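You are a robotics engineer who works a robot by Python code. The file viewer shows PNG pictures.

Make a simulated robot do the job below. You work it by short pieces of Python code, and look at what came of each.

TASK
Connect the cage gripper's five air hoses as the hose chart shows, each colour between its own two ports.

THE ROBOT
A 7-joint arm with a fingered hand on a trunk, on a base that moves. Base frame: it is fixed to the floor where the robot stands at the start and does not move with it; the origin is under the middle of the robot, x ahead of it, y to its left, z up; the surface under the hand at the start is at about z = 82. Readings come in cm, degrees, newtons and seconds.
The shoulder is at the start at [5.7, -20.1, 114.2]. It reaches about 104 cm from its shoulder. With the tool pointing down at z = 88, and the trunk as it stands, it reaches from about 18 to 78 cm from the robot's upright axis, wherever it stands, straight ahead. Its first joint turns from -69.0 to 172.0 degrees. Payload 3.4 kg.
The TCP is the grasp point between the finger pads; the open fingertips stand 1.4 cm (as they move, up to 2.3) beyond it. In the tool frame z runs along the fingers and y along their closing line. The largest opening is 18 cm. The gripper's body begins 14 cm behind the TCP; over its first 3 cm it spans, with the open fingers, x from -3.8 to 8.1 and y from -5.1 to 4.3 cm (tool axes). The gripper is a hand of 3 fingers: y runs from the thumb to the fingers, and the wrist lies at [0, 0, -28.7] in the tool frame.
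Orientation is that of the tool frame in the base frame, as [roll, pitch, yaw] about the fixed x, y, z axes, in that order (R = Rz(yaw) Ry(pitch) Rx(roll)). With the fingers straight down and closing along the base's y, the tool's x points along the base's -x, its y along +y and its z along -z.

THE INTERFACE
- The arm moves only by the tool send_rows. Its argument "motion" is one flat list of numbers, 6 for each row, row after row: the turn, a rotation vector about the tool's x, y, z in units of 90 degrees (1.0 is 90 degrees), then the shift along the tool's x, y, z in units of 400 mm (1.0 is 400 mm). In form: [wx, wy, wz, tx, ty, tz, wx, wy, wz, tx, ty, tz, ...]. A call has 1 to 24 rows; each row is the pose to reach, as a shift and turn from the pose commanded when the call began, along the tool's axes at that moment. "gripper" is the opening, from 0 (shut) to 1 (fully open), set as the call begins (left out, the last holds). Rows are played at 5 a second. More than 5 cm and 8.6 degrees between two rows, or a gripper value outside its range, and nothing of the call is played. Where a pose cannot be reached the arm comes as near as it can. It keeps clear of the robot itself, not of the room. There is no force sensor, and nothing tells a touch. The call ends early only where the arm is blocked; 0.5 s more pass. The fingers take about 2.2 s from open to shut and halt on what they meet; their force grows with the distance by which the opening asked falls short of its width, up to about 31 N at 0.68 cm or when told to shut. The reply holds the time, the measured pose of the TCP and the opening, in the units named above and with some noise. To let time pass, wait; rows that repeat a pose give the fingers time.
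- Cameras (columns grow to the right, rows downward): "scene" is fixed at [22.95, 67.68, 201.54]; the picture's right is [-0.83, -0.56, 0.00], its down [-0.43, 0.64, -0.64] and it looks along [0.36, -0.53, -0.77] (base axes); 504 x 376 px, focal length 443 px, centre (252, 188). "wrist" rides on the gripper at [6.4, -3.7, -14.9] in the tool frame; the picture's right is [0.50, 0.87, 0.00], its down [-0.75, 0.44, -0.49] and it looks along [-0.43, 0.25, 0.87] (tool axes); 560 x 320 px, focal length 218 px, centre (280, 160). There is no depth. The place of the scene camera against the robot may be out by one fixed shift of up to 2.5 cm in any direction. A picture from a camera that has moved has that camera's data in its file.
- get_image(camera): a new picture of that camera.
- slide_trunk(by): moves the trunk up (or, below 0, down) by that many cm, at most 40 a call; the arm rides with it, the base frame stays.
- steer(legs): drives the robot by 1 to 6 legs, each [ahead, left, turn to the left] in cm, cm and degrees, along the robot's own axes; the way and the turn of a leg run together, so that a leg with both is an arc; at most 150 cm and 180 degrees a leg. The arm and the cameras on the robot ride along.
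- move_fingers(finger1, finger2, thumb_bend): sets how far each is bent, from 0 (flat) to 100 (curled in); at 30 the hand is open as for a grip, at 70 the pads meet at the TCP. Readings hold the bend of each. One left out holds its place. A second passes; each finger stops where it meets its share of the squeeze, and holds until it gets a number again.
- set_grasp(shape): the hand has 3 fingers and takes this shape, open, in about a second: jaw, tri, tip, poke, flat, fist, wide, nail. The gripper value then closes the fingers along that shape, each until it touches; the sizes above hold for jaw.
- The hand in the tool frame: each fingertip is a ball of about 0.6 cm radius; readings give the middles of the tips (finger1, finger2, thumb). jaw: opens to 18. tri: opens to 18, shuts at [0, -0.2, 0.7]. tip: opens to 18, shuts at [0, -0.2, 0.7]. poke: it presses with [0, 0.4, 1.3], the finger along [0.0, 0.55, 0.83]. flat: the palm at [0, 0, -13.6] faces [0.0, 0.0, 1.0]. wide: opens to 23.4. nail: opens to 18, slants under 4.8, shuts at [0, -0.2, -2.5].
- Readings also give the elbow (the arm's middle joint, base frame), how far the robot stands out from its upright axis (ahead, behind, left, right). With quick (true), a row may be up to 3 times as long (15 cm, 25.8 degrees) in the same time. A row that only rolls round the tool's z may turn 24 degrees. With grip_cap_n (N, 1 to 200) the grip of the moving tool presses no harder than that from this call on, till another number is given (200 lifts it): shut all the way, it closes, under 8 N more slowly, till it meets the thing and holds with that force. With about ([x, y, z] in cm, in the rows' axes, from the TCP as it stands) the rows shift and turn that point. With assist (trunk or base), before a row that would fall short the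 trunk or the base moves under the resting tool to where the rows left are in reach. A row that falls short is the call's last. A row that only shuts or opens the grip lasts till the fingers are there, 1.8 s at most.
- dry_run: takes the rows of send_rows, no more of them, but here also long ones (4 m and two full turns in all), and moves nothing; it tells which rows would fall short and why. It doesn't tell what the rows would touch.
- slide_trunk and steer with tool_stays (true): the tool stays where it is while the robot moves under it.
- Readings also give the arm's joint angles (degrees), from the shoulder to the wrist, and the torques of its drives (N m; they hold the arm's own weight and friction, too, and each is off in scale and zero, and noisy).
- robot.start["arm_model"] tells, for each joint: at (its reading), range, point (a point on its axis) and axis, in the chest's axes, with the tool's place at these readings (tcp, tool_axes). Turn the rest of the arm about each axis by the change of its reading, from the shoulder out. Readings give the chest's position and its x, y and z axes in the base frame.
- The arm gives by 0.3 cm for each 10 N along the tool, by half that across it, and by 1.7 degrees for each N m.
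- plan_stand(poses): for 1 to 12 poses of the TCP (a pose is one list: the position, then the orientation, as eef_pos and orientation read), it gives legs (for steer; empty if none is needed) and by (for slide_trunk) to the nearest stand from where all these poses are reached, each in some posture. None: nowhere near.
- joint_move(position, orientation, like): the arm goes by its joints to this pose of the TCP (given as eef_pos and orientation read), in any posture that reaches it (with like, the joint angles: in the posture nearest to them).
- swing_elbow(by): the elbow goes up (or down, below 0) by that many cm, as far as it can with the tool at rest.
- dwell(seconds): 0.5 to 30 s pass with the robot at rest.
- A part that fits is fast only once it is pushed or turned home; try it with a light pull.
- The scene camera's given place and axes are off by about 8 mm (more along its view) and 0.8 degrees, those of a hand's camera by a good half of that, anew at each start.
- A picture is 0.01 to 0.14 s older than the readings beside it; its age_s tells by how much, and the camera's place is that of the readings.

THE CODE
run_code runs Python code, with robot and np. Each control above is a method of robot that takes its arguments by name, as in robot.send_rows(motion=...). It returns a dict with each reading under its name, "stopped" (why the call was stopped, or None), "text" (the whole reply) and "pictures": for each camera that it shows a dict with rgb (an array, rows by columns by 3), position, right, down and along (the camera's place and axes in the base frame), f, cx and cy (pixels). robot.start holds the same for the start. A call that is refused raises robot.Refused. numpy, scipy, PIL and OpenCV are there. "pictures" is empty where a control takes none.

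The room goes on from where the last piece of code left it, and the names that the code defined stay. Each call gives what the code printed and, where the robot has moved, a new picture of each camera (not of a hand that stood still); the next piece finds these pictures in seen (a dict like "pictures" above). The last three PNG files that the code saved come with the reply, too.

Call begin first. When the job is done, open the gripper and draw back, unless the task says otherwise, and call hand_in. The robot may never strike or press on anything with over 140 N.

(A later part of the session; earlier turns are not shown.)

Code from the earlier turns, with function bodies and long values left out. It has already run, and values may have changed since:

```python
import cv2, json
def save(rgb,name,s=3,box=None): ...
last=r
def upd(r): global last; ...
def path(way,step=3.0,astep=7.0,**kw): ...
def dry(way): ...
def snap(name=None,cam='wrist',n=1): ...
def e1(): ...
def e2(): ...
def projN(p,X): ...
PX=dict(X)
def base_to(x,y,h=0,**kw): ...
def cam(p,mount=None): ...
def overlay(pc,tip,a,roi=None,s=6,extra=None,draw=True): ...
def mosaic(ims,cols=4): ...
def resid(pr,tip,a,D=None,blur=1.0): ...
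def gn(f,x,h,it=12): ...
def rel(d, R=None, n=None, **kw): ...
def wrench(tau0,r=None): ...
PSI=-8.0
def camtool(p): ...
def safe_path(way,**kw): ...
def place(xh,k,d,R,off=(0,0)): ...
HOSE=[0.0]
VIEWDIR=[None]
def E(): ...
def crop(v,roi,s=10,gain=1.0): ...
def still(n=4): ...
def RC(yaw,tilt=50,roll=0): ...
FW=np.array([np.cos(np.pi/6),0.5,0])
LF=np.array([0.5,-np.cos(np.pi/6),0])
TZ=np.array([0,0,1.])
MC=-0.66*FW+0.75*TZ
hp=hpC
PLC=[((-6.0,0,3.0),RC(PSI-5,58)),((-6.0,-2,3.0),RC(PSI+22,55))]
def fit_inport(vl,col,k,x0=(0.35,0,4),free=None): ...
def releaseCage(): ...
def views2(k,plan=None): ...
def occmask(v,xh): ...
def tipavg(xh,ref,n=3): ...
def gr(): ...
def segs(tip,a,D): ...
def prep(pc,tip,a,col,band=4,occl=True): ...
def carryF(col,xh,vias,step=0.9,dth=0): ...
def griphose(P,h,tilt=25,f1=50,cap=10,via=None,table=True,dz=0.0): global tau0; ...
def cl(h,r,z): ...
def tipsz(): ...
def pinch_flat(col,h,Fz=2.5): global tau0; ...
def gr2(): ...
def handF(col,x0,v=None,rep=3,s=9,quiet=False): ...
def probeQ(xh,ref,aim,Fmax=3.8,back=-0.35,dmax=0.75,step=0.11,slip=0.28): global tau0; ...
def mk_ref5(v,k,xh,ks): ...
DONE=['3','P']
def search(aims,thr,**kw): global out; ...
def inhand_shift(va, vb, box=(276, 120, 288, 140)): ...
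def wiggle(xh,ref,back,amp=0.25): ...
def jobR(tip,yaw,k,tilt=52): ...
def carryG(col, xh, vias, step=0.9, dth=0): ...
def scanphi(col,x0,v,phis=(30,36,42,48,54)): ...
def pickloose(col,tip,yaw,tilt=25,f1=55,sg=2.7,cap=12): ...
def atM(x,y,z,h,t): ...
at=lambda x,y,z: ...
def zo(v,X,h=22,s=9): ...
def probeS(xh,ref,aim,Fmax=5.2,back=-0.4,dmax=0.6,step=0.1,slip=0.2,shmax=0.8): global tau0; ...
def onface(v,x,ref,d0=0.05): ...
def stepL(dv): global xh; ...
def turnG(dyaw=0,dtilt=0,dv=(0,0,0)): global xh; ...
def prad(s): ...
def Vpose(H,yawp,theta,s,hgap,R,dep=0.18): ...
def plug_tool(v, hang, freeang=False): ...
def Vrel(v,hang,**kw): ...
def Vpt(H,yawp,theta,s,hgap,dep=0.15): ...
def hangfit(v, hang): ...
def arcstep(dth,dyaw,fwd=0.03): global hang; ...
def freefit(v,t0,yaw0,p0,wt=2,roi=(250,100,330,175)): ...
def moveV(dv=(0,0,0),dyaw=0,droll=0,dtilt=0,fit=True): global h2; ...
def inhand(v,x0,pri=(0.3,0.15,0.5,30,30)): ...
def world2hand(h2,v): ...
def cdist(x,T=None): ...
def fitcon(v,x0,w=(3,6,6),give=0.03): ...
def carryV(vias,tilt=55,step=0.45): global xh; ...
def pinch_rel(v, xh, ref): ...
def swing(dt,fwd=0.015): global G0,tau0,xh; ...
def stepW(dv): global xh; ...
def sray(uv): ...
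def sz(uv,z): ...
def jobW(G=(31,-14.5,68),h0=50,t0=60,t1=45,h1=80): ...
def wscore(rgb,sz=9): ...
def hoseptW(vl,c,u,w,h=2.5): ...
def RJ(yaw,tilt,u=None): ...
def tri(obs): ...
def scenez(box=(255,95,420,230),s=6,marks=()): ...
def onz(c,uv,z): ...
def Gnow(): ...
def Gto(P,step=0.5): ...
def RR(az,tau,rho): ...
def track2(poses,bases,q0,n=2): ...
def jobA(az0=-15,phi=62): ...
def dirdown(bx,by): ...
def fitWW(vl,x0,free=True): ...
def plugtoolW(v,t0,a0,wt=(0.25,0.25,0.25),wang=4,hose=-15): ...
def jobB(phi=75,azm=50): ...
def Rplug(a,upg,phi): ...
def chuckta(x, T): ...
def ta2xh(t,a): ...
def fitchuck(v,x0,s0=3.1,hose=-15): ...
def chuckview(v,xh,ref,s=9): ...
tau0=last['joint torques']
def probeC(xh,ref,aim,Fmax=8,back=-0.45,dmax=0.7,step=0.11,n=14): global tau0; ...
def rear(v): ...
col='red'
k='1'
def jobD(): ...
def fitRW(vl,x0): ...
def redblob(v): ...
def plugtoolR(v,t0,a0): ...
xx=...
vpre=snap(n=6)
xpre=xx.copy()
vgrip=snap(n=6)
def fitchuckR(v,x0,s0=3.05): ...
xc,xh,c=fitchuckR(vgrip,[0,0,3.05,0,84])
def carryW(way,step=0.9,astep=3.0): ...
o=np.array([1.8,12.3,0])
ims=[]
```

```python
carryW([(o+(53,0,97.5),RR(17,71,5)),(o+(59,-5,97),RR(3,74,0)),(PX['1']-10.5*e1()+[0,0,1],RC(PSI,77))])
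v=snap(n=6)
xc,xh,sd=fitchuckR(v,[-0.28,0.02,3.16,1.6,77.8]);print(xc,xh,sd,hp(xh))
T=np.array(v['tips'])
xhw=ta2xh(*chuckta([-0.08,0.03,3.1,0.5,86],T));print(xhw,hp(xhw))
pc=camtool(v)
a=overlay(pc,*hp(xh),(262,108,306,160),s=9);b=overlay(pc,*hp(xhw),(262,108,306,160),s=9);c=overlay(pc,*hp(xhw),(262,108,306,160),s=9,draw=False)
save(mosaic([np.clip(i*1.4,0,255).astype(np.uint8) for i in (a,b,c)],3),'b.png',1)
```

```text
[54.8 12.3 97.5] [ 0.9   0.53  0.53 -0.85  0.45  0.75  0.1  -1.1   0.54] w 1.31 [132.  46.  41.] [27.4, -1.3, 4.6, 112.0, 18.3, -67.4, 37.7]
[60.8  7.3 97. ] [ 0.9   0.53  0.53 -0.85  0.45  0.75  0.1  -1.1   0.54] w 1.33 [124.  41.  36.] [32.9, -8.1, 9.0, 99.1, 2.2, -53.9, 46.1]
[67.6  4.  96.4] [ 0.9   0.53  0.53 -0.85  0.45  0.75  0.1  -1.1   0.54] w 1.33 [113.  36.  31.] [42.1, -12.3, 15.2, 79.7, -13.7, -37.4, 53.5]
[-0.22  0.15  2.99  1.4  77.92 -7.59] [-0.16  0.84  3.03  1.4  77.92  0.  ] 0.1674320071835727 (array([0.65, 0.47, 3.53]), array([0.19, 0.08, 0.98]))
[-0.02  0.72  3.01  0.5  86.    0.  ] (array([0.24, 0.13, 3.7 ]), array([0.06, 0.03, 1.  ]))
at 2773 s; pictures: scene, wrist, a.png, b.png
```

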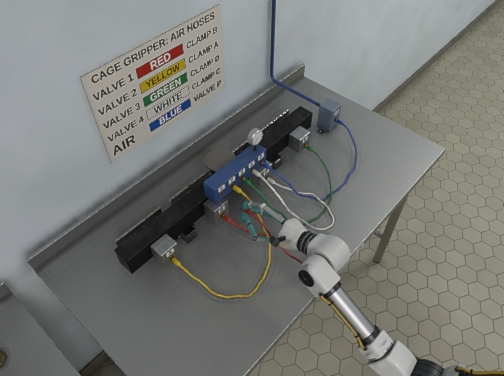

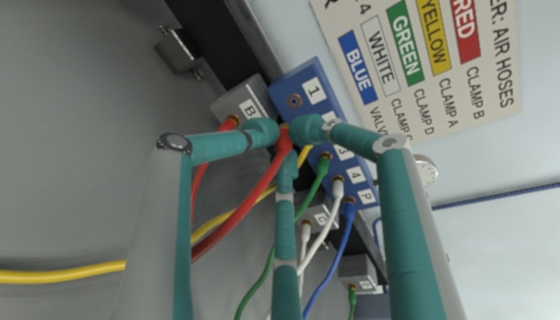

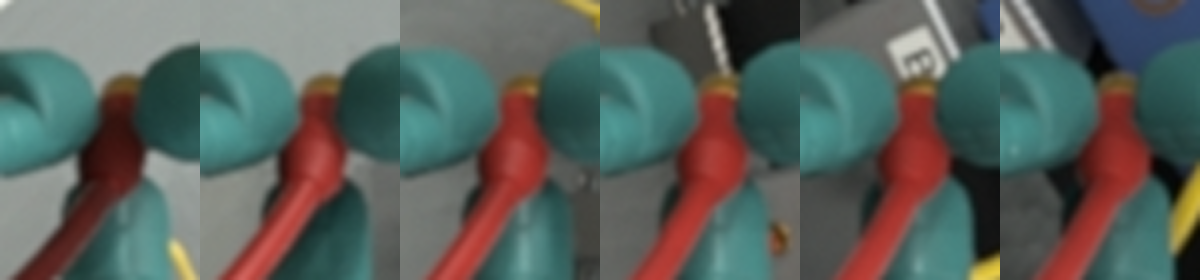

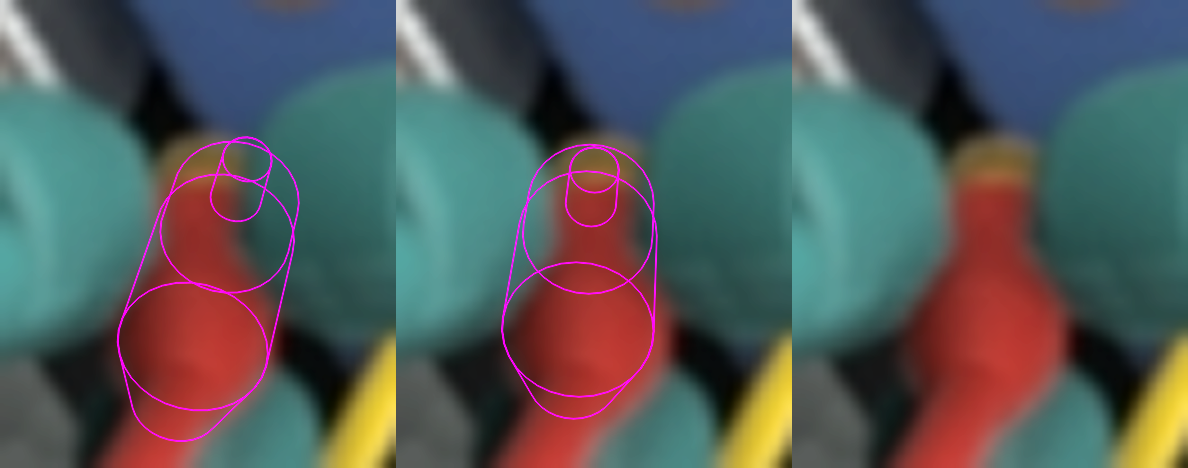

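```python
print(LF,FW,TZ,MC)
cands=[[-0.08,0.03,3.1,0.5,84],[-0.12,0.03,3.1,2,83],[-0.15,0.05,3.1,3,83],[-0.15,0.0,3.1,3,81]]
out=[]
for c_ in cands:
    t,a=chuckta(c_,T);print(c_,t,a)
    out.append(np.clip(overlay(pc,t,a,(266,114,302,160),s=10)*1.4,0,255).astype(np.uint8))
save(mosaic(out,4),'b.png',1)
```

```text
[ 0.5  -0.87  0.  ] [0.87 0.5  0.  ] [0. 0. 1.] [-0.57 -0.33  0.75]
[-0.08, 0.03, 3.1, 0.5, 84] [0.33 0.18 3.69] [0.09 0.04 0.99]
[-0.12, 0.03, 3.1, 2, 83] [0.4  0.17 3.68] [0.12 0.03 0.99]
[-0.15, 0.05, 3.1, 3, 83] [0.43 0.16 3.68] [0.13 0.02 0.99]
[-0.15, 0.0, 3.1, 3, 81] [0.48 0.19 3.66] [0.16 0.03 0.99]
at 2773 s; pictures: b.png
```

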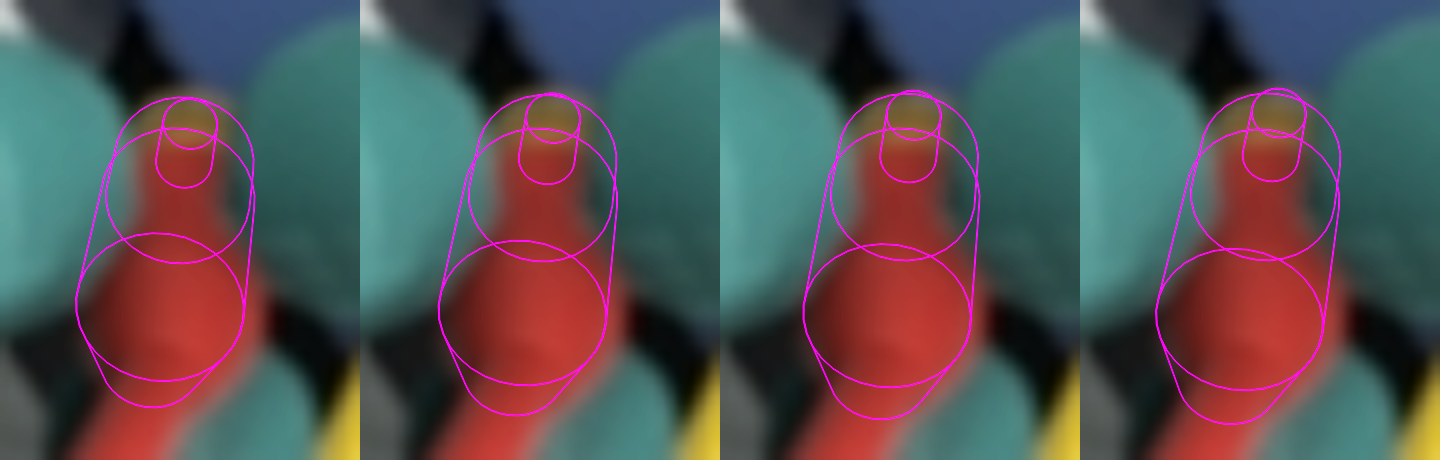

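```python
cands=[[-0.1,0.14,3.1,3,87],[-0.08,0.14,3.1,3.5,88],[-0.12,0.16,3.05,4,86.5],[-0.05,0.12,3.0,2,86]]
out=[]
for c_ in cands:
    t,a=chuckta(c_,T);print(c_,t,a)
    out.append(np.clip(overlay(pc,t,a,(266,114,302,160),s=10)*1.4,0,255).astype(np.uint8))
save(mosaic(out,4),'b.png',1)
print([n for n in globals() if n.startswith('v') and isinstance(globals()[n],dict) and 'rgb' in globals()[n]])
```

```text
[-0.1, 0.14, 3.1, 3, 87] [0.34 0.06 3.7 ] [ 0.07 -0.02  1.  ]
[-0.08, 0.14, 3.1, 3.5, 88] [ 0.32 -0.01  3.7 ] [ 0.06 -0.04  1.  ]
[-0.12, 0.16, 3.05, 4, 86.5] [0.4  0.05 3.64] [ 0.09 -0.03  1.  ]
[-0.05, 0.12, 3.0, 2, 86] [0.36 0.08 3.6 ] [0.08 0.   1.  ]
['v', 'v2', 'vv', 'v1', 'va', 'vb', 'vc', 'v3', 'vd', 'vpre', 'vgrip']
at 2773 s; pictures: b.png
```

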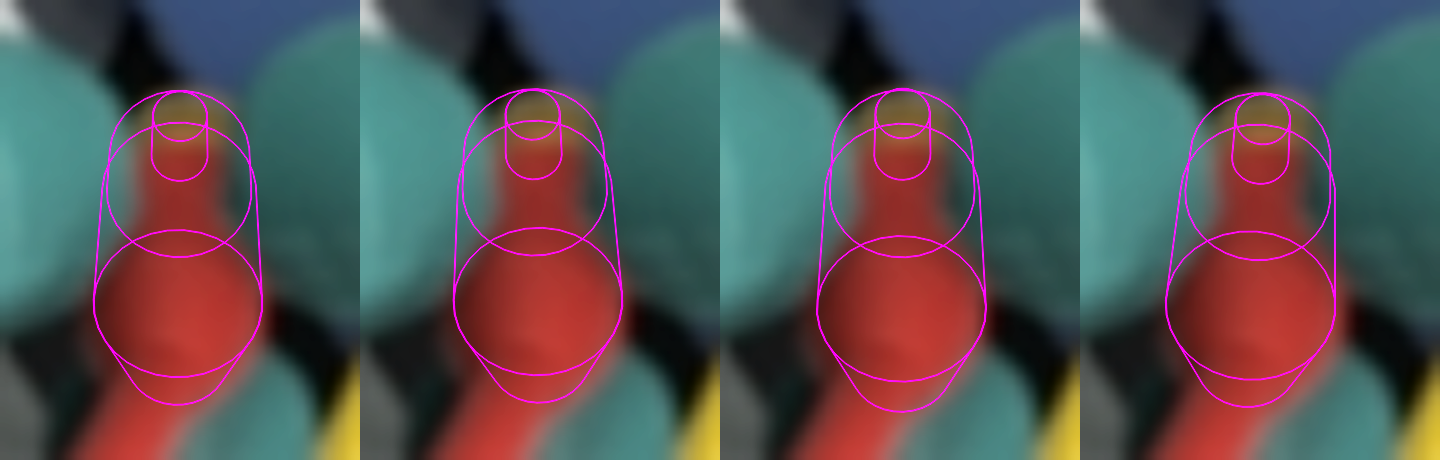

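```python
xcr=[-0.12,0.16,3.05,3.2,86];xh=ta2xh(*chuckta(xcr,T));print(xh,hp(xh))
R=RC(PSI-xh[3],80);p,R=place(xh,k,4.5,R,off=(0,0.1))
pe,Re=place(xh,k,-1.4,R)
print(dry([(p,R),(pe,Re)]))
path([(p,R)],step=0.9,astep=3);v=snap(n=6)
ref=mk_ref5(v,k,xh,['1'])
d,v=tipavg(xh,ref);print(d)
save(mosaic(chuckview(v,xh,ref),3),'a.png',1)
print(last['fingertips'],last['grip_width'])
```

```text
[-0.06  0.85  2.97  3.2  86.    0.  ] (array([0.4 , 0.1 , 3.64]), array([ 0.09, -0.01,  1.  ]))
every row is in reach
fingertips at the last pose, as now bent (base frame): [[76.6, 2.9, 96.7], [76.3, 2.0, 95.2], [76.5, 3.9, 95.2]]
port offset [-0.02 -0.11  0.07] px 0.00 ['1']
[-4.65  0.36 -0.05]
[[0.9, 0.53, 0.53], [-0.85, 0.45, 0.75], [0.1, -1.1, 0.54]] 1.32
at 2774 s; pictures: scene, wrist, a.png
```

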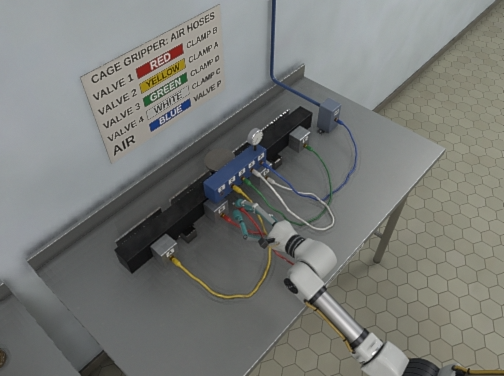

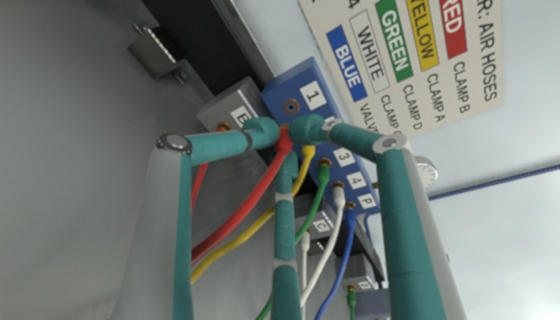

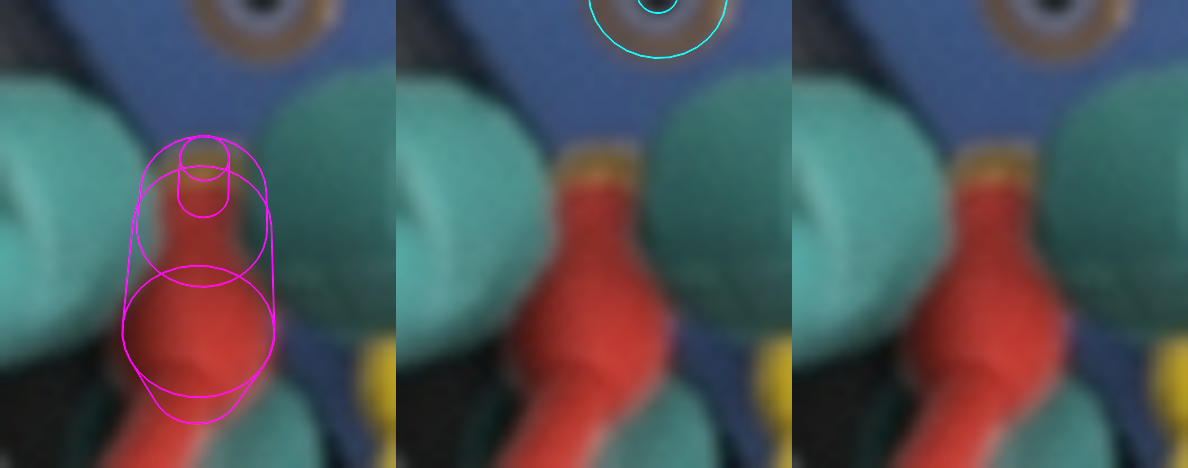

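```python
xcr=[-0.13,0.15,3.05,2.2,85.7];xh=ta2xh(*chuckta(xcr,T));print(xh,hp(xh))
outs=[]
for tgt in (-3.2,-2.0,-0.9):
    d,v=tipavg(xh,ref,2)
    rel(E().T@np.r_[tgt-d[0],0-d[1],-0.0-d[2]],step=0.5)
    d,v=tipavg(xh,ref,3);print(d,last['fingertips'],last['grip_width'])
v=snap(n=6)
save(mosaic(chuckview(v,xh,ref),3),'a.png',1)
```

```text
[-0.07  0.84  2.97  2.2  85.7   0.  ] (array([0.37, 0.16, 3.65]), array([0.08, 0.  , 1.  ]))
[-3.2   0.01  0.18] [[0.9, 0.53, 0.53], [-0.9, 0.37, 0.7], [0.1, -1.1, 0.54]] 1.34
[-1.98 -0.04 -0.12] [[0.9, 0.53, 0.53], [-0.9, 0.37, 0.7], [0.1, -1.1, 0.54]] 1.34
[-0.9  -0.03  0.04] [[0.9, 0.67, 0.6], [-0.9, 0.37, 0.7], [-0.01, -1.05, 0.49]] 1.36
at 2779 s; pictures: scene, wrist, a.png
```

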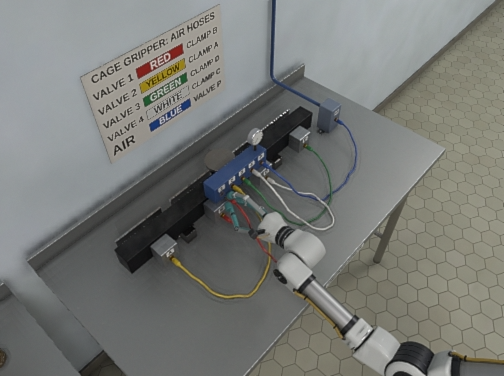

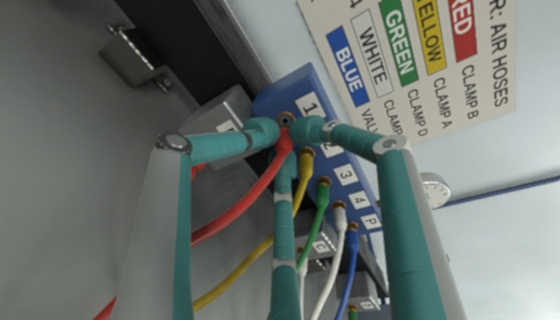

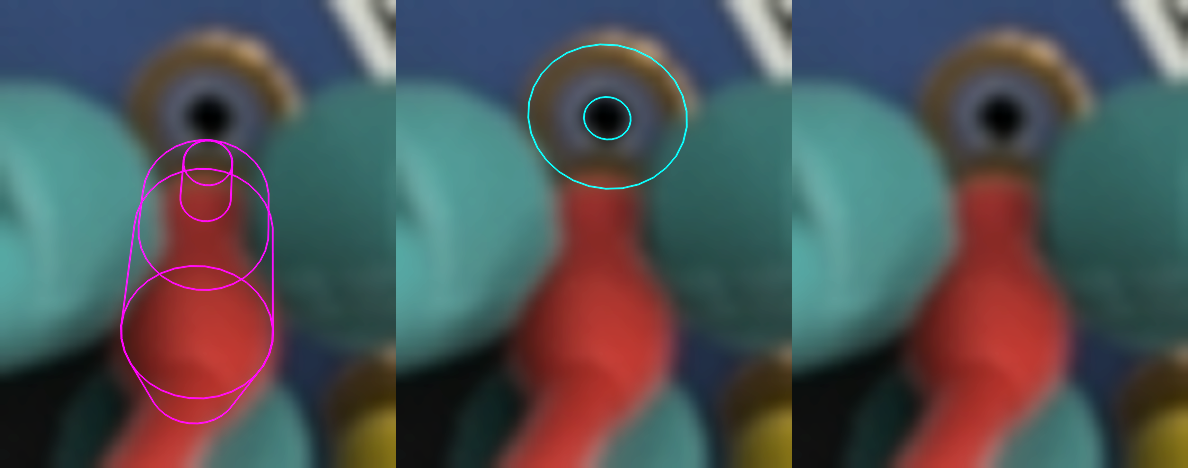

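```python
d,v=probeC(xh,ref,(0,-0.03))
```

```text
[-0.38 -0.07 -0.03] F [0. 0. 0.] [ 0.9   0.67  0.6  -0.9   0.37  0.7  -0.01 -1.05  0.49]
[-0.2  -0.05 -0.01] F [-0.1  0.   0.1] [ 0.9   0.67  0.6  -0.9   0.37  0.7  -0.01 -1.05  0.49]
[-0.2   0.06 -0.  ] F [ 1.3 -0.6 -0.2] [ 0.9   0.67  0.6  -0.98  0.36  0.7  -0.01 -1.05  0.49]
[-0.05  0.02  0.  ] F [-0.4  0.3  0.2] [ 0.84  0.67  0.55 -0.98  0.36  0.7  -0.01 -1.05  0.49]
[0.06 0.01 0.02] F [ 0.5  0.1 -0.3] [ 0.84  0.67  0.55 -0.98  0.36  0.7  -0.01 -1.05  0.49]
[0.13 0.04 0.03] F [ 2.2  0.4 -0.4] [ 0.84  0.67  0.55 -0.98  0.36  0.7  -0.01 -1.05  0.49]
[ 0.23  0.03 -0.04] F [-2.1  1.3  0.6] [ 0.84  0.67  0.55 -0.98  0.36  0.7  -0.01 -1.05  0.49]
[ 0.27  0.06 -0.03] F [ 1.7  0.2 -0.2] [ 0.84  0.67  0.55 -0.98  0.36  0.7  -0.01 -1.05  0.49]
[ 0.36  0.08 -0.02] F [-3.   0.9  0.3] [ 0.84  0.67  0.55 -0.98  0.36  0.7  -0.01 -1.05  0.49]
[ 0.41  0.08 -0.07] F [-5.3  0.7  1. ] [ 0.84  0.67  0.55 -0.98  0.36  0.7  -0.01 -1.05  0.49]
[ 0.52  0.09 -0.02] F [-6.9  0.8  0.8] [ 0.84  0.67  0.55 -0.98  0.36  0.7  -0.01 -1.05  0.49]
[ 0.52  0.09 -0.02] F [-7.3  0.7  0.6] [ 0.84  0.67  0.55 -0.98  0.36  0.7  -0.01 -1.05  0.49]
[ 0.63  0.09 -0.01] F [-8.7  1.   0.2] [ 0.84  0.67  0.55 -0.98  0.36  0.7  -0.01 -1.05  0.49]
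at 2789 s; pictures: scene, wrist, a.png
```

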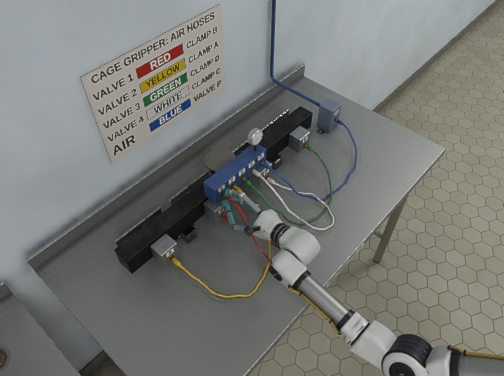

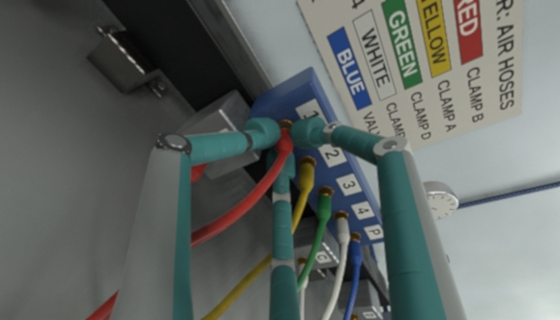

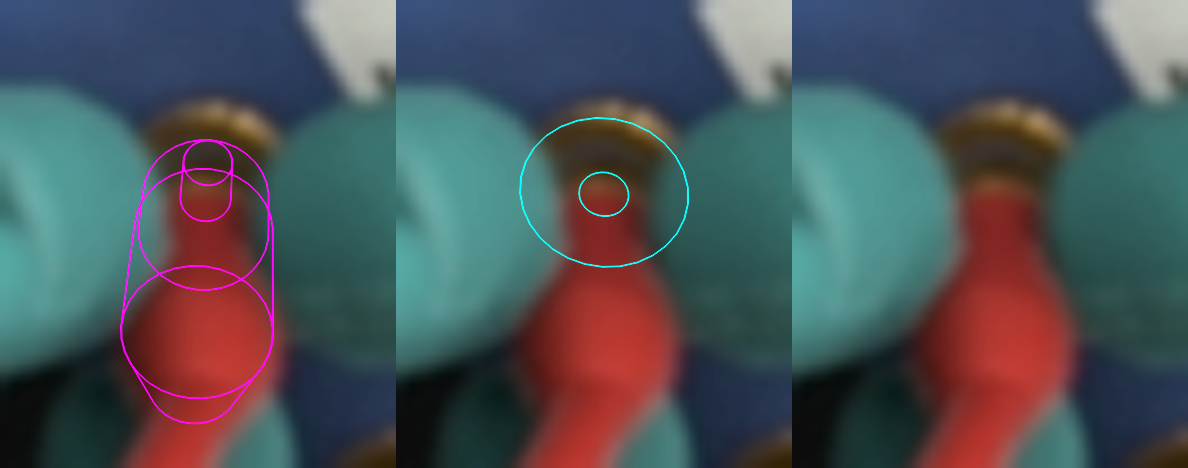

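```python
rel(E().T@np.r_[0.0,-0.04,-0.1]);rel(E().T@np.r_[0.05,-0.02,-0.1])
d,v=tipavg(xh,ref,3);F=E()@wrench(tau0);print(d,'F',F.round(1),np.array(last['fingertips']).ravel())
ims=[]
Fprev=F[0]
for i in range(12):
    rel(E().T@np.r_[0.14,0,0]);d,v=tipavg(xh,ref,3);F=E()@wrench(tau0)
    print(d,'F',F.round(1),np.array(last['fingertips']).ravel(),last['grip_width'])
    ims.append(crop(v,(262,108,306,160),5,1.4))
    if F[0]<-24 or d[0]>1.5 or last['grip_width']<1.0: break
save(mosaic(ims,6),'b.png',1)
v=snap(n=6);save(mosaic(chuckview(v,xh,ref),3),'a.png',1)
```

```text
[ 0.71 -0.01 -0.16] F [-9.6  1.5  1.7] [ 0.84  0.67  0.55 -0.98  0.36  0.7   0.02 -0.97  0.52]
[ 0.76 -0.   -0.14] F [-11.5   1.4   1.3] [ 0.77  0.66  0.52 -0.99  0.27  0.67  0.02 -0.97  0.52] 1.42
[ 0.84  0.01 -0.14] F [-12.    0.6   0.8] [ 0.72  0.7   0.51 -0.99  0.27  0.67  0.02 -0.97  0.52] 1.45
[ 1.07  0.05 -0.21] F [-15.8   1.1   2. ] [ 0.72  0.84  0.56 -1.02  0.13  0.68  0.02 -0.97  0.52] 1.46
[ 1.19  0.04 -0.22] F [-11.6   1.3   1.4] [ 0.72  0.84  0.56 -1.02  0.13  0.68  0.02 -0.97  0.52] 1.46
[ 1.27  0.06 -0.21] F [-13.7   0.9   1.7] [ 0.72  0.84  0.56 -1.02  0.13  0.68  0.02 -0.97  0.52] 1.46
[ 1.32  0.07 -0.21] F [-18.1   0.5   1.5] [ 0.55  0.79  0.48 -1.02  0.13  0.68  0.02 -0.97  0.52] 1.5
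[ 1.32  0.09 -0.2 ] F [-25.    1.2   1.8] [ 0.55  0.79  0.48 -1.02  0.13  0.68  0.02 -0.97  0.52] 1.5
at 2795 s; pictures: scene, wrist, b.png, a.png
```

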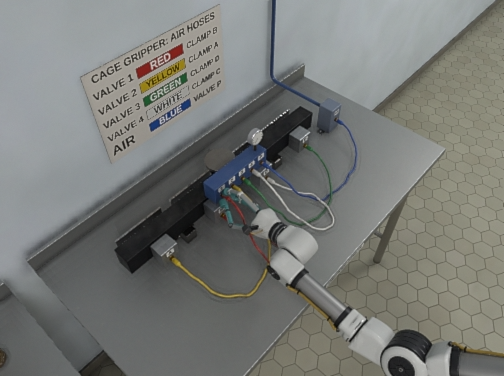

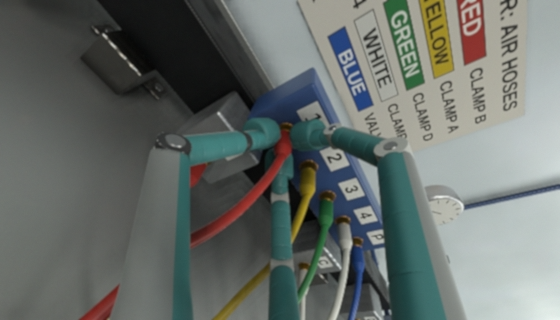

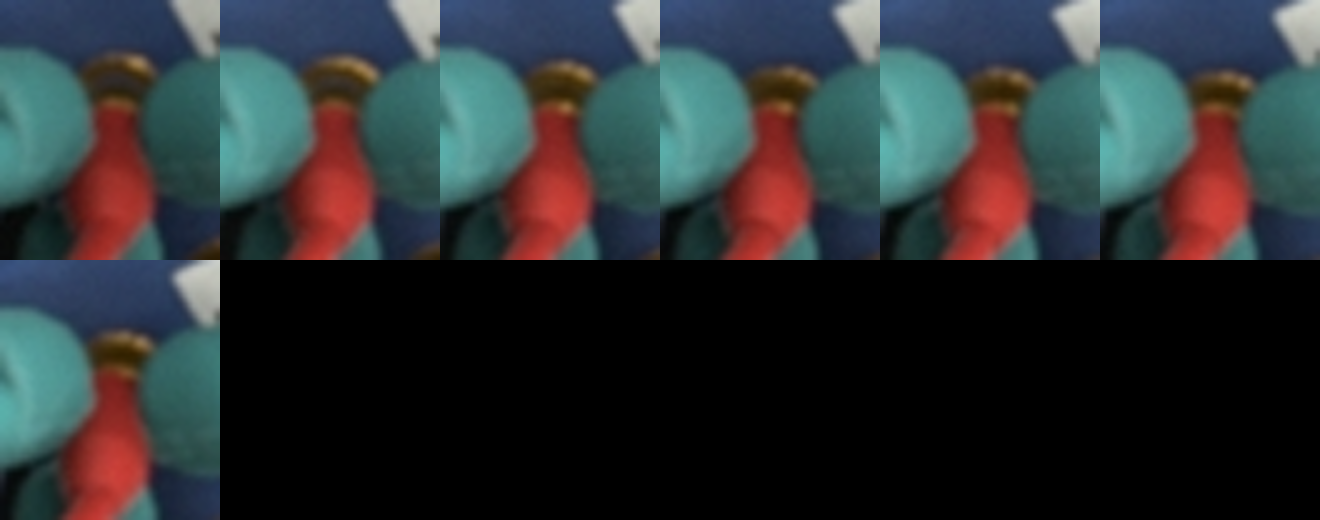

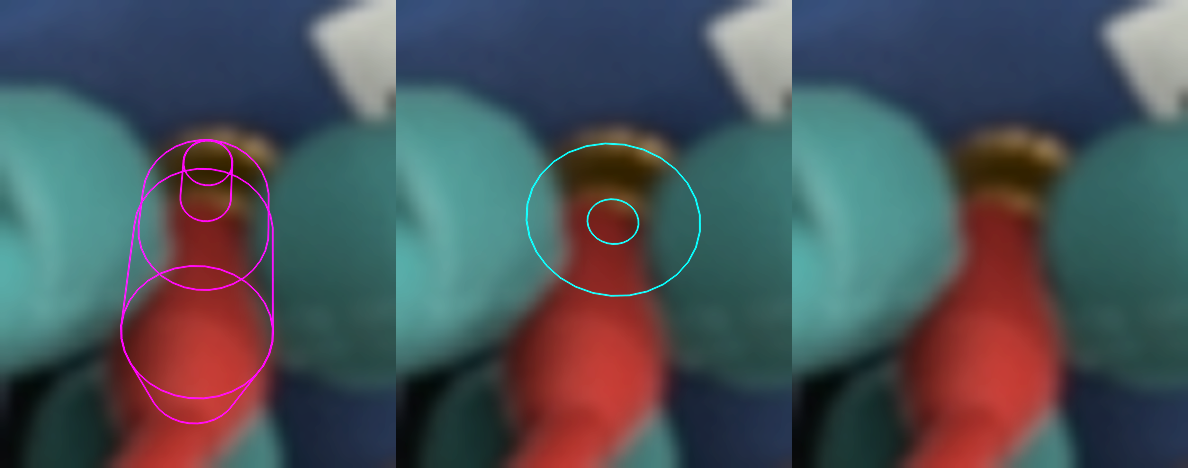

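```python
rel(E().T@np.r_[-0.55,0,0],step=0.3)
d,v=tipavg(xh,ref,3);F=E()@wrench(tau0);print(d,'F',F.round(1),np.array(last['fingertips']).ravel(),last['grip_width'])
ims=[crop(v,(262,108,306,160),5,1.4)]
for i in range(7):
    rel(E().T@np.r_[-0.1,0,0]);d,v=tipavg(xh,ref,3);F=E()@wrench(tau0)
    print(d,'F',F.round(1),np.array(last['fingertips']).ravel(),last['grip_width'])
    ims.append(crop(v,(262,108,306,160),5,1.4))
    if F[0]>8 or d[0]<0.8: break
save(mosaic(ims,8),'b.png',1)
```

```text
[ 1.26  0.06 -0.22] F [-4.9  1.   1.7] [ 0.76  0.81  0.52 -1.02  0.13  0.68  0.02 -0.97  0.52] 1.53
[ 1.26  0.06 -0.22] F [-2.5  1.5  1.1] [ 0.76  0.81  0.52 -1.02  0.13  0.68  0.02 -0.97  0.52] 1.53
[ 1.23  0.06 -0.22] F [-1.6  2.1  1.5] [ 0.76  0.81  0.52 -1.02  0.13  0.68  0.02 -0.97  0.52] 1.52
[ 1.21  0.03 -0.23] F [7.4 1.7 0.9] [ 0.76  0.81  0.52 -1.02  0.13  0.68  0.02 -0.97  0.52] 1.47
[ 1.19  0.01 -0.22] F [10.   1.5  0.4] [ 0.76  0.81  0.52 -1.02  0.13  0.68  0.02 -0.97  0.52] 1.46
at 2797 s; pictures: scene, wrist, b.png
```

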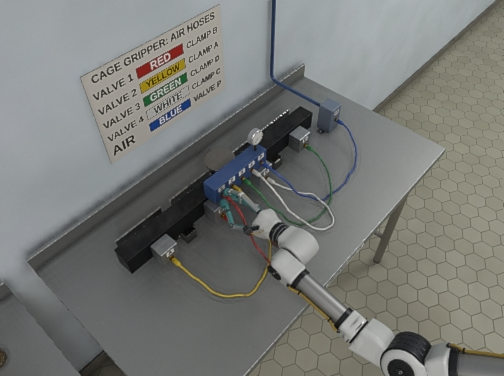

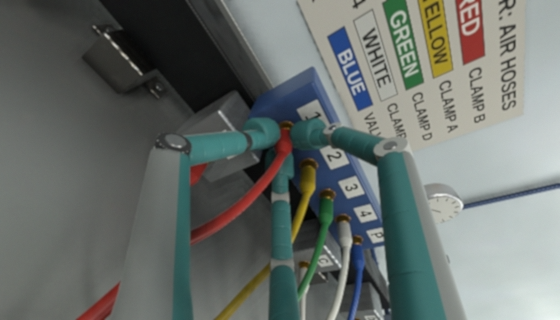

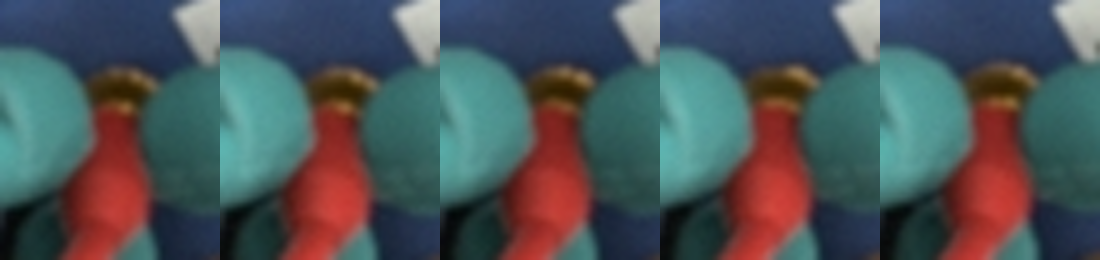

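```python
rel(E().T@np.r_[0.3,0,0],step=0.3)
d,v=tipavg(xh,ref,3);F=E()@wrench(tau0);print(d,'F',F.round(1))
releaseCage();DONE.append('1')
v=snap(n=4);print(last['eef_pos'],last['fingertips']);print(PLC)
save(crop(v,(200,60,400,260),4,1.3),'a.png',1)
```

```text
[ 1.22  0.02 -0.23] F [-4.6  2.2  2.2]
[74.3, 2.83, 99.43] [[2.35, 1.51, 0.7], [-2.43, 1.4, 0.7], [0.04, -2.85, 0.7]]
[((-6.0, 0, 3.0), array([[ 0.56,  0.06,  0.83],
       [ 0.38, -0.9 , -0.19],
       [ 0.73,  0.42, -0.53]])), ((-6.0, -2, 3.0), array([[ 0.36,  0.49,  0.79],
       [ 0.61, -0.77,  0.2 ],
       [ 0.71,  0.41, -0.57]]))]
at 2803 s; pictures: scene, wrist, a.png
```

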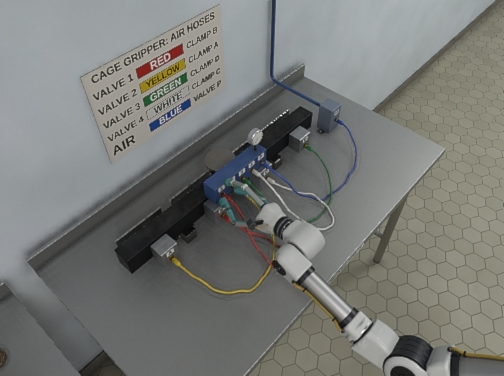

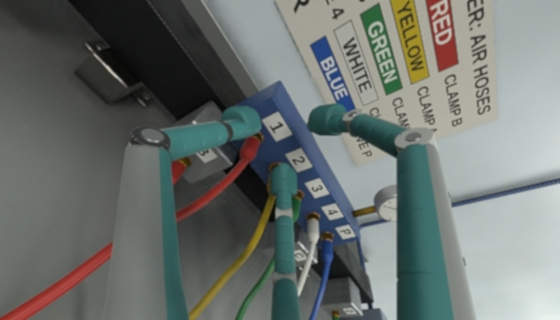

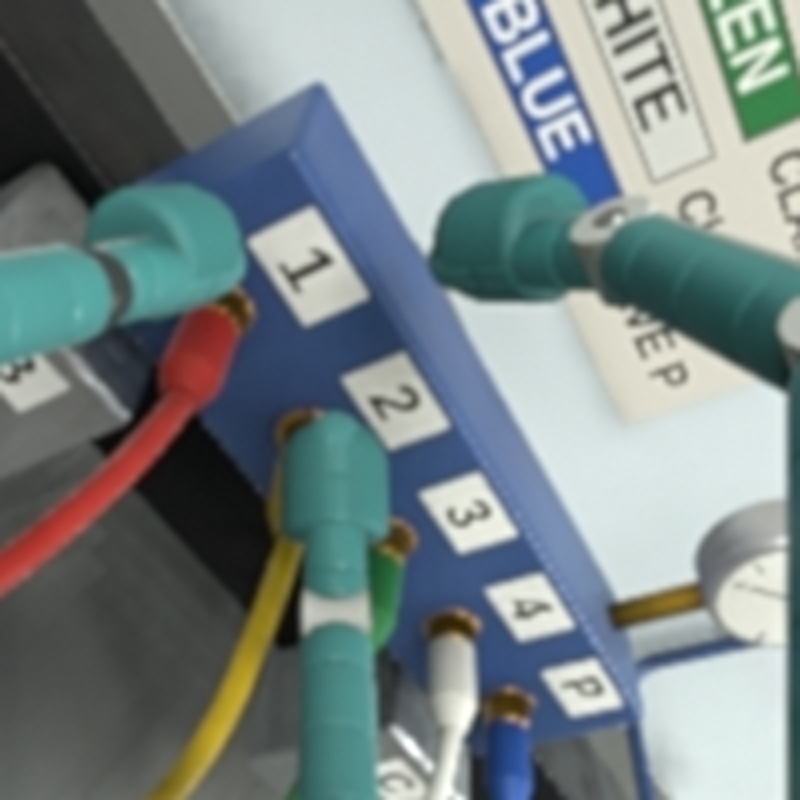

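```python
plan=[((-6.0,0,4.5),PLC[0][1]),((-6.0,-2,4.5),PLC[1][1])]
hv=views2(k,plan)
x1,ims=fit_inport(hv,col,k,(0.8,0,2))
save(mosaic(ims,2),'a.png',1)
save(mosaic([crop(h,(210,70,370,250),4,1.3) for h in hv],2),'b.png',1)
```

```text
depth 0.98 yaw 1.3 pitch -0.0 port offset [0. 0. 0.]
at 2805 s; pictures: scene, wrist, a.png, b.png
```

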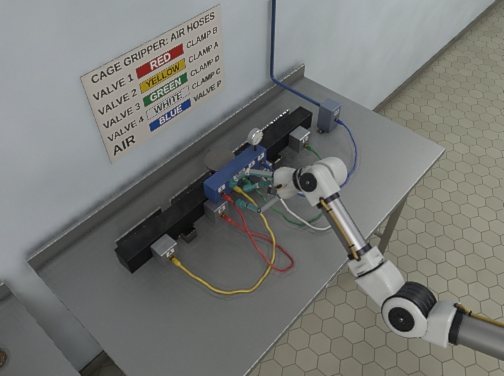

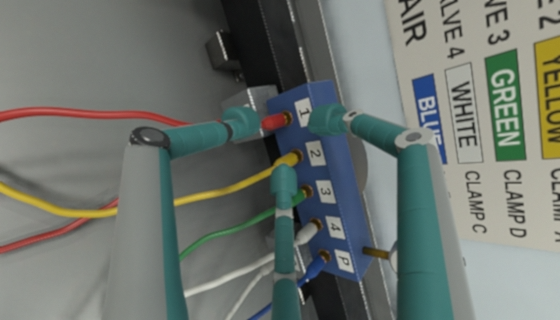

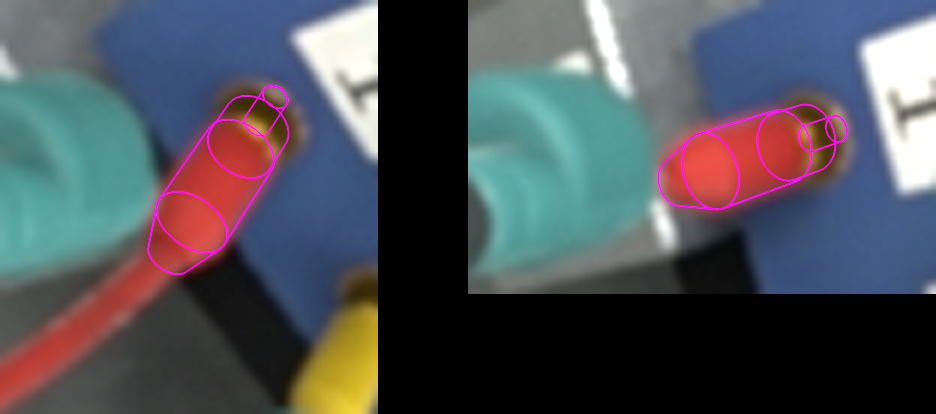

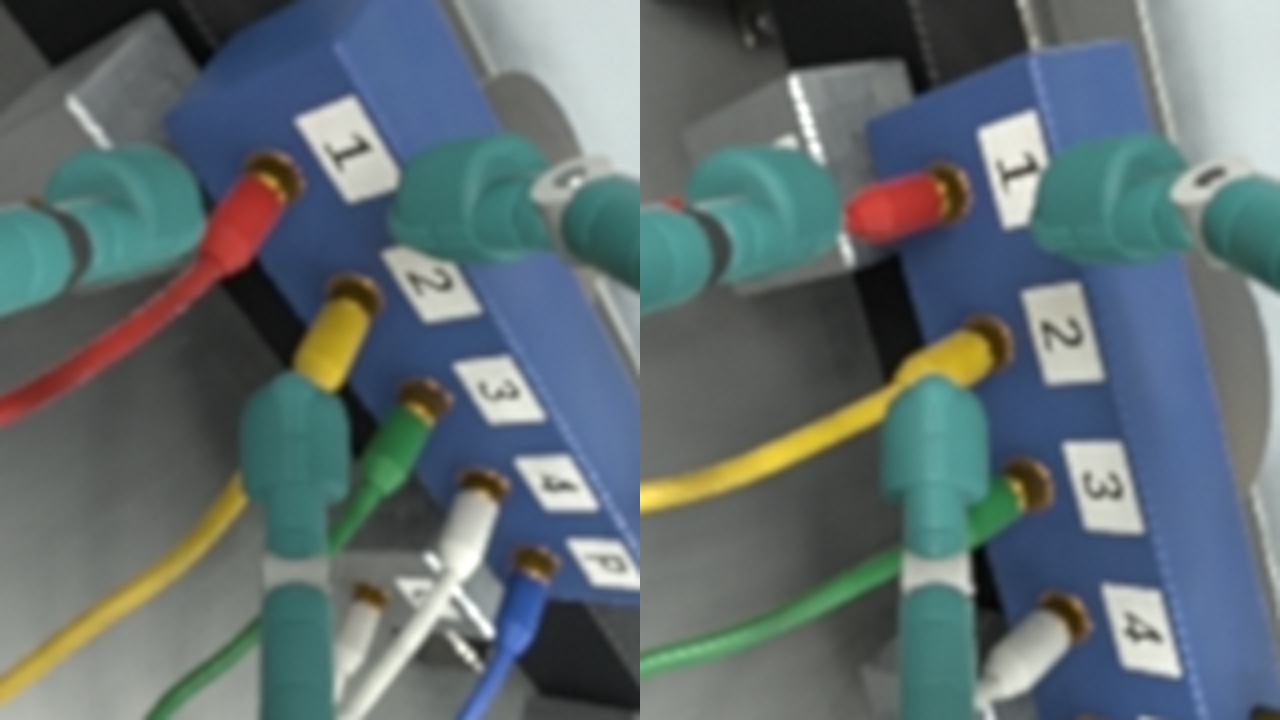

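```python
COLS={'1':'red','2':'yellow','3':'green','4':'white','P':'blue','A':'yellow','B':'red','C':'white','D':'green','AIR':'blue'}
plan=[((-6.0,0,5),PLC[0][1]),((-6.0,-2,5),PLC[1][1])]
allims=[];HV={}
for kk in '234P':
    hv=views2(kk,plan);HV[kk]=hv
    print(kk,end=' ')
    try:
        x1,ims=fit_inport(hv,COLS[kk],kk,(0.8,0,2));allims+= [cv2.resize(i,(300,300)) for i in ims]
    except Exception as e: print('fit err',e)
save(mosaic(allims,4),'a.png',1)
save(mosaic([crop(HV[kk][0],(250,85,330,165),5,1.3) for kk in '234P'],4),'b.png',1)
```

```text
2 depth 1.09 yaw 7.9 pitch 4.4 port offset [0. 0. 0.]
3 depth 0.96 yaw 2.9 pitch 11.0 port offset [0. 0. 0.]
4 depth 1.21 yaw 1.6 pitch 0.7 port offset [0. 0. 0.]
P depth 1.24 yaw 6.0 pitch 15.2 port offset [0. 0. 0.]
at 2817 s; pictures: scene, wrist, a.png, b.png
```

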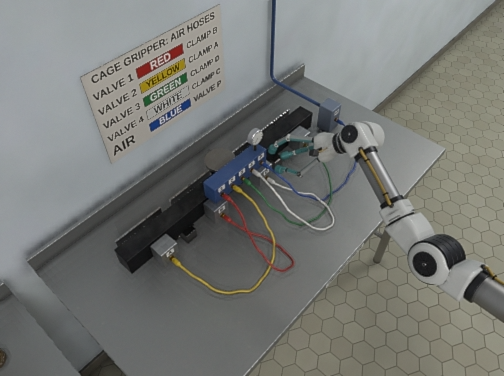

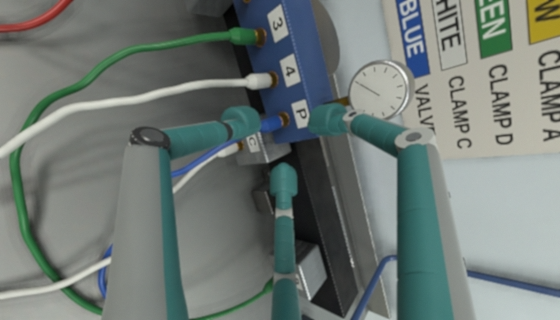

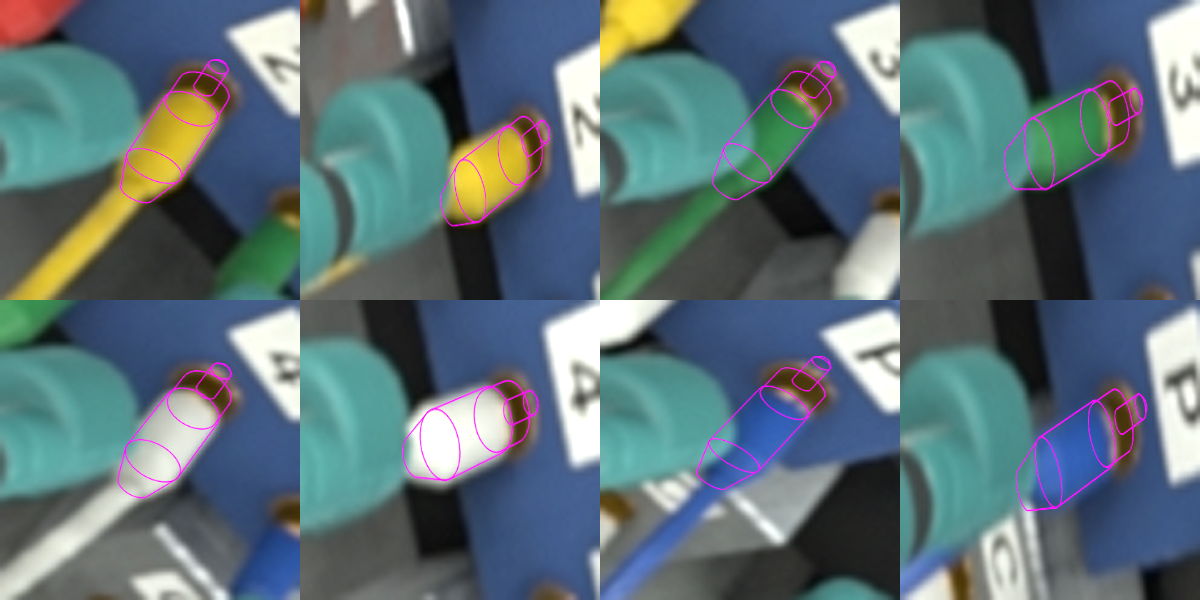

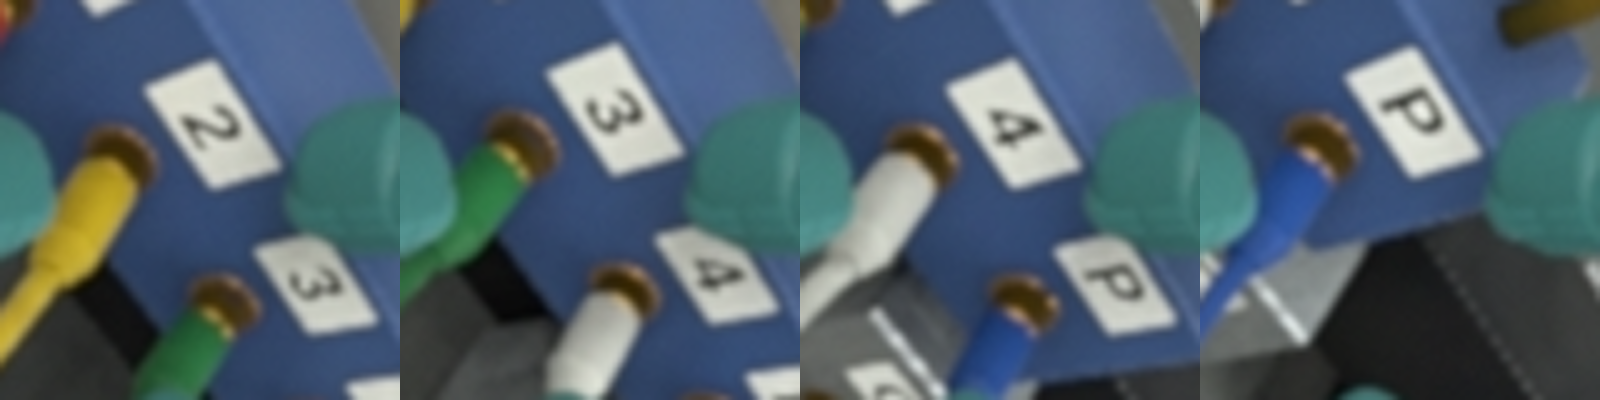

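```python
Rv=RC(PSI,25)
safe_path([(PX['4']+E().T@np.array([-7,0,8]),RC(PSI,45))],step=1.5)
TV={}
for kk in '321':
    safe_path([(PX[kk]+E().T@np.array([-4.5,-3.5,6.5]),Rv)],step=1.2);TV[kk]=snap(n=8)
def rect(v,kk,a=(-5,1.5),b=(-2,2),s=60):
    pc=cam(v);A,B=np.meshgrid(np.arange(a[0],a[1],1/s),np.arange(b[1],b[0],-1/s))
    U=projN(pc,PX[kk]+A.ravel()[:,None]*e1()+B.ravel()[:,None]*e2())
    im=cv2.remap(np.clip(v['rgb'],0,255).astype(np.float32),(U[:,0]-.5).reshape(A.shape).astype(np.float32),(U[:,1]-.5).reshape(A.shape).astype(np.float32),cv2.INTER_CUBIC)
    return np.clip(im*1.4,0,255).astype(np.uint8)
save(mosaic([rect(TV[kk],kk) for kk in '123']+[rect(TV['2'],'1'),rect(TV['3'],'2'),rect(TV['2'],'3')],3),'a.png',1)
```

```text
would fall short: row 1 (row 1: the arm is stretched; short by 1.9 cm and 12.0 degrees; no clear posture reaches the last pose from here; it does with the base 10.0 cm ahead and 0.0 to the left and the trunk moved by -15.0; it does with the tool turned by [-11.0, -28.0, -3.0] degrees about the base axes; with assist the robot looks for a place from which the rows are in reach)
fingertips at the last pose, as now bent (base frame): [[74.8, -9.4, 102.4], [70.7, -11.3, 100.6], [71.4, -6.5, 100.6]]
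Traceback (most recent call last):
  File "code432", line 5, in <module>
    safe_path([(PX[kk]+E().T@np.array([-4.5,-3.5,6.5]),Rv)],step=1.2);TV[kk]=snap(n=8)
    ~~~~~~~~~^^^^^^^^^^^^^^^^^^^^^^^^^^^^^^^^^^^^^^^^^^^^^^^^^^^^^^^^
  File "code34", line 4, in safe_path
    if not t.startswith('every'): print(t); raise RuntimeError('not in reach')
                                            ^^^^^^^^^^^^^^^^^^^^^^^^^^^^^^^^^^
RuntimeError: not in reach
at 2819 s; pictures: scene, wrist
```

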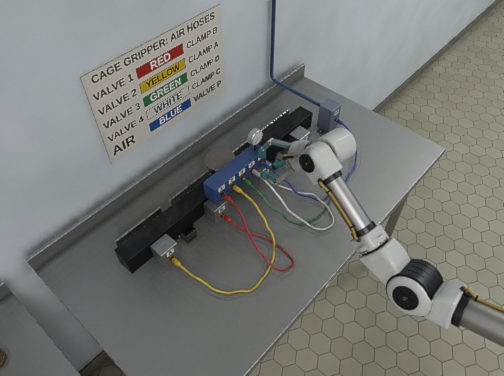

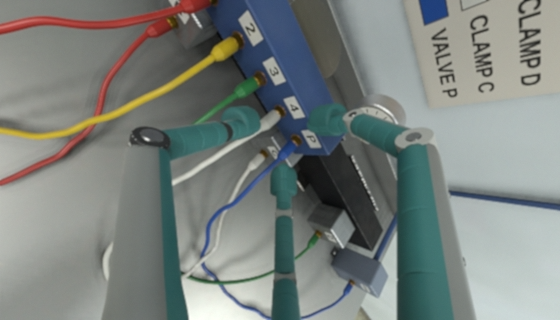

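```python
safe_path([(np.array([62,-6,110.]),RC(PSI,45))],step=2)
base_to(-5,22,1.5,tool_stays=True);print(last['robot x, y, heading'],last['eef_pos'],last['joint angles'])
def rect(v,kk,a=(-5,1.5),b=(-2,2),s=60):
    pc=cam(v);A,B=np.meshgrid(np.arange(a[0],a[1],1/s),np.arange(b[1],b[0],-1/s))
    U=projN(pc,PX[kk]+A.ravel()[:,None]*e1()+B.ravel()[:,None]*e2())
    im=cv2.remap(np.clip(v['rgb'],0,255).astype(np.float32),(U[:,0]-.5).reshape(A.shape).astype(np.float32),(U[:,1]-.5).reshape(A.shape).astype(np.float32),cv2.INTER_CUBIC)
    return np.clip(im*1.4,0,255).astype(np.uint8)
print(dry([(PX[kk]+E().T@np.array([-5.5,-3.5,7.5]),Rv) for kk in '4321']))
```

```text
[-4.37, 22.53, 1.5] [62.48, -5.9, 109.91] [57.5, -18.3, 13.8, 113.6, -29.1, -113.8, 42.0]
every row is in reach
fingertips at the last pose, as now bent (base frame): [[74.8, -0.5, 103.6], [70.7, -2.3, 101.8], [71.4, 2.5, 101.8]]
at 2827 s; pictures: scene, wrist
```

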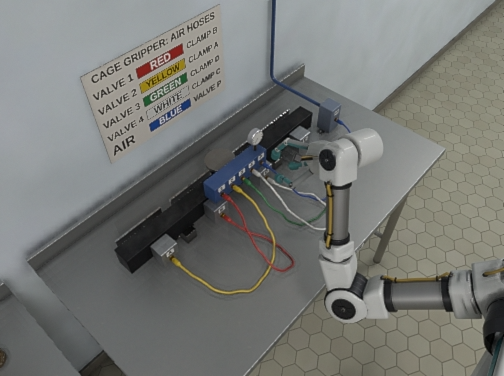

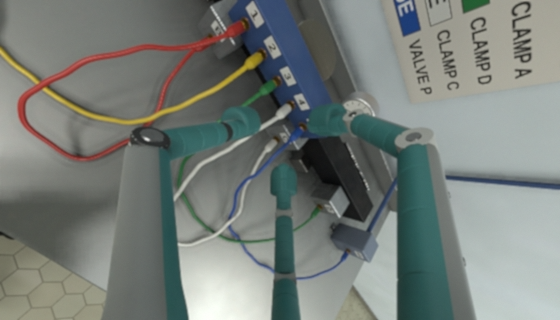

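```python
TV={}
safe_path([(PX['3']+E().T@np.array([-9,-3.5,9]),Rv)],step=1.5)
for kk in '321':
    safe_path([(PX[kk]+E().T@np.array([-5.5,-3.5,7.0]),Rv)],step=1.2);TV[kk]=snap(n=8)
save(mosaic([rect(TV[kk],kk) for kk in '123']+[rect(TV['2'],'1'),rect(TV['3'],'2'),rect(TV['2'],'3')],3),'a.png',1)
save(crop(TV['3'],(200,10,340,170),6,1.4),'b.png',1)
```

```text
at 2833 s; pictures: scene, wrist, a.png, b.png
```

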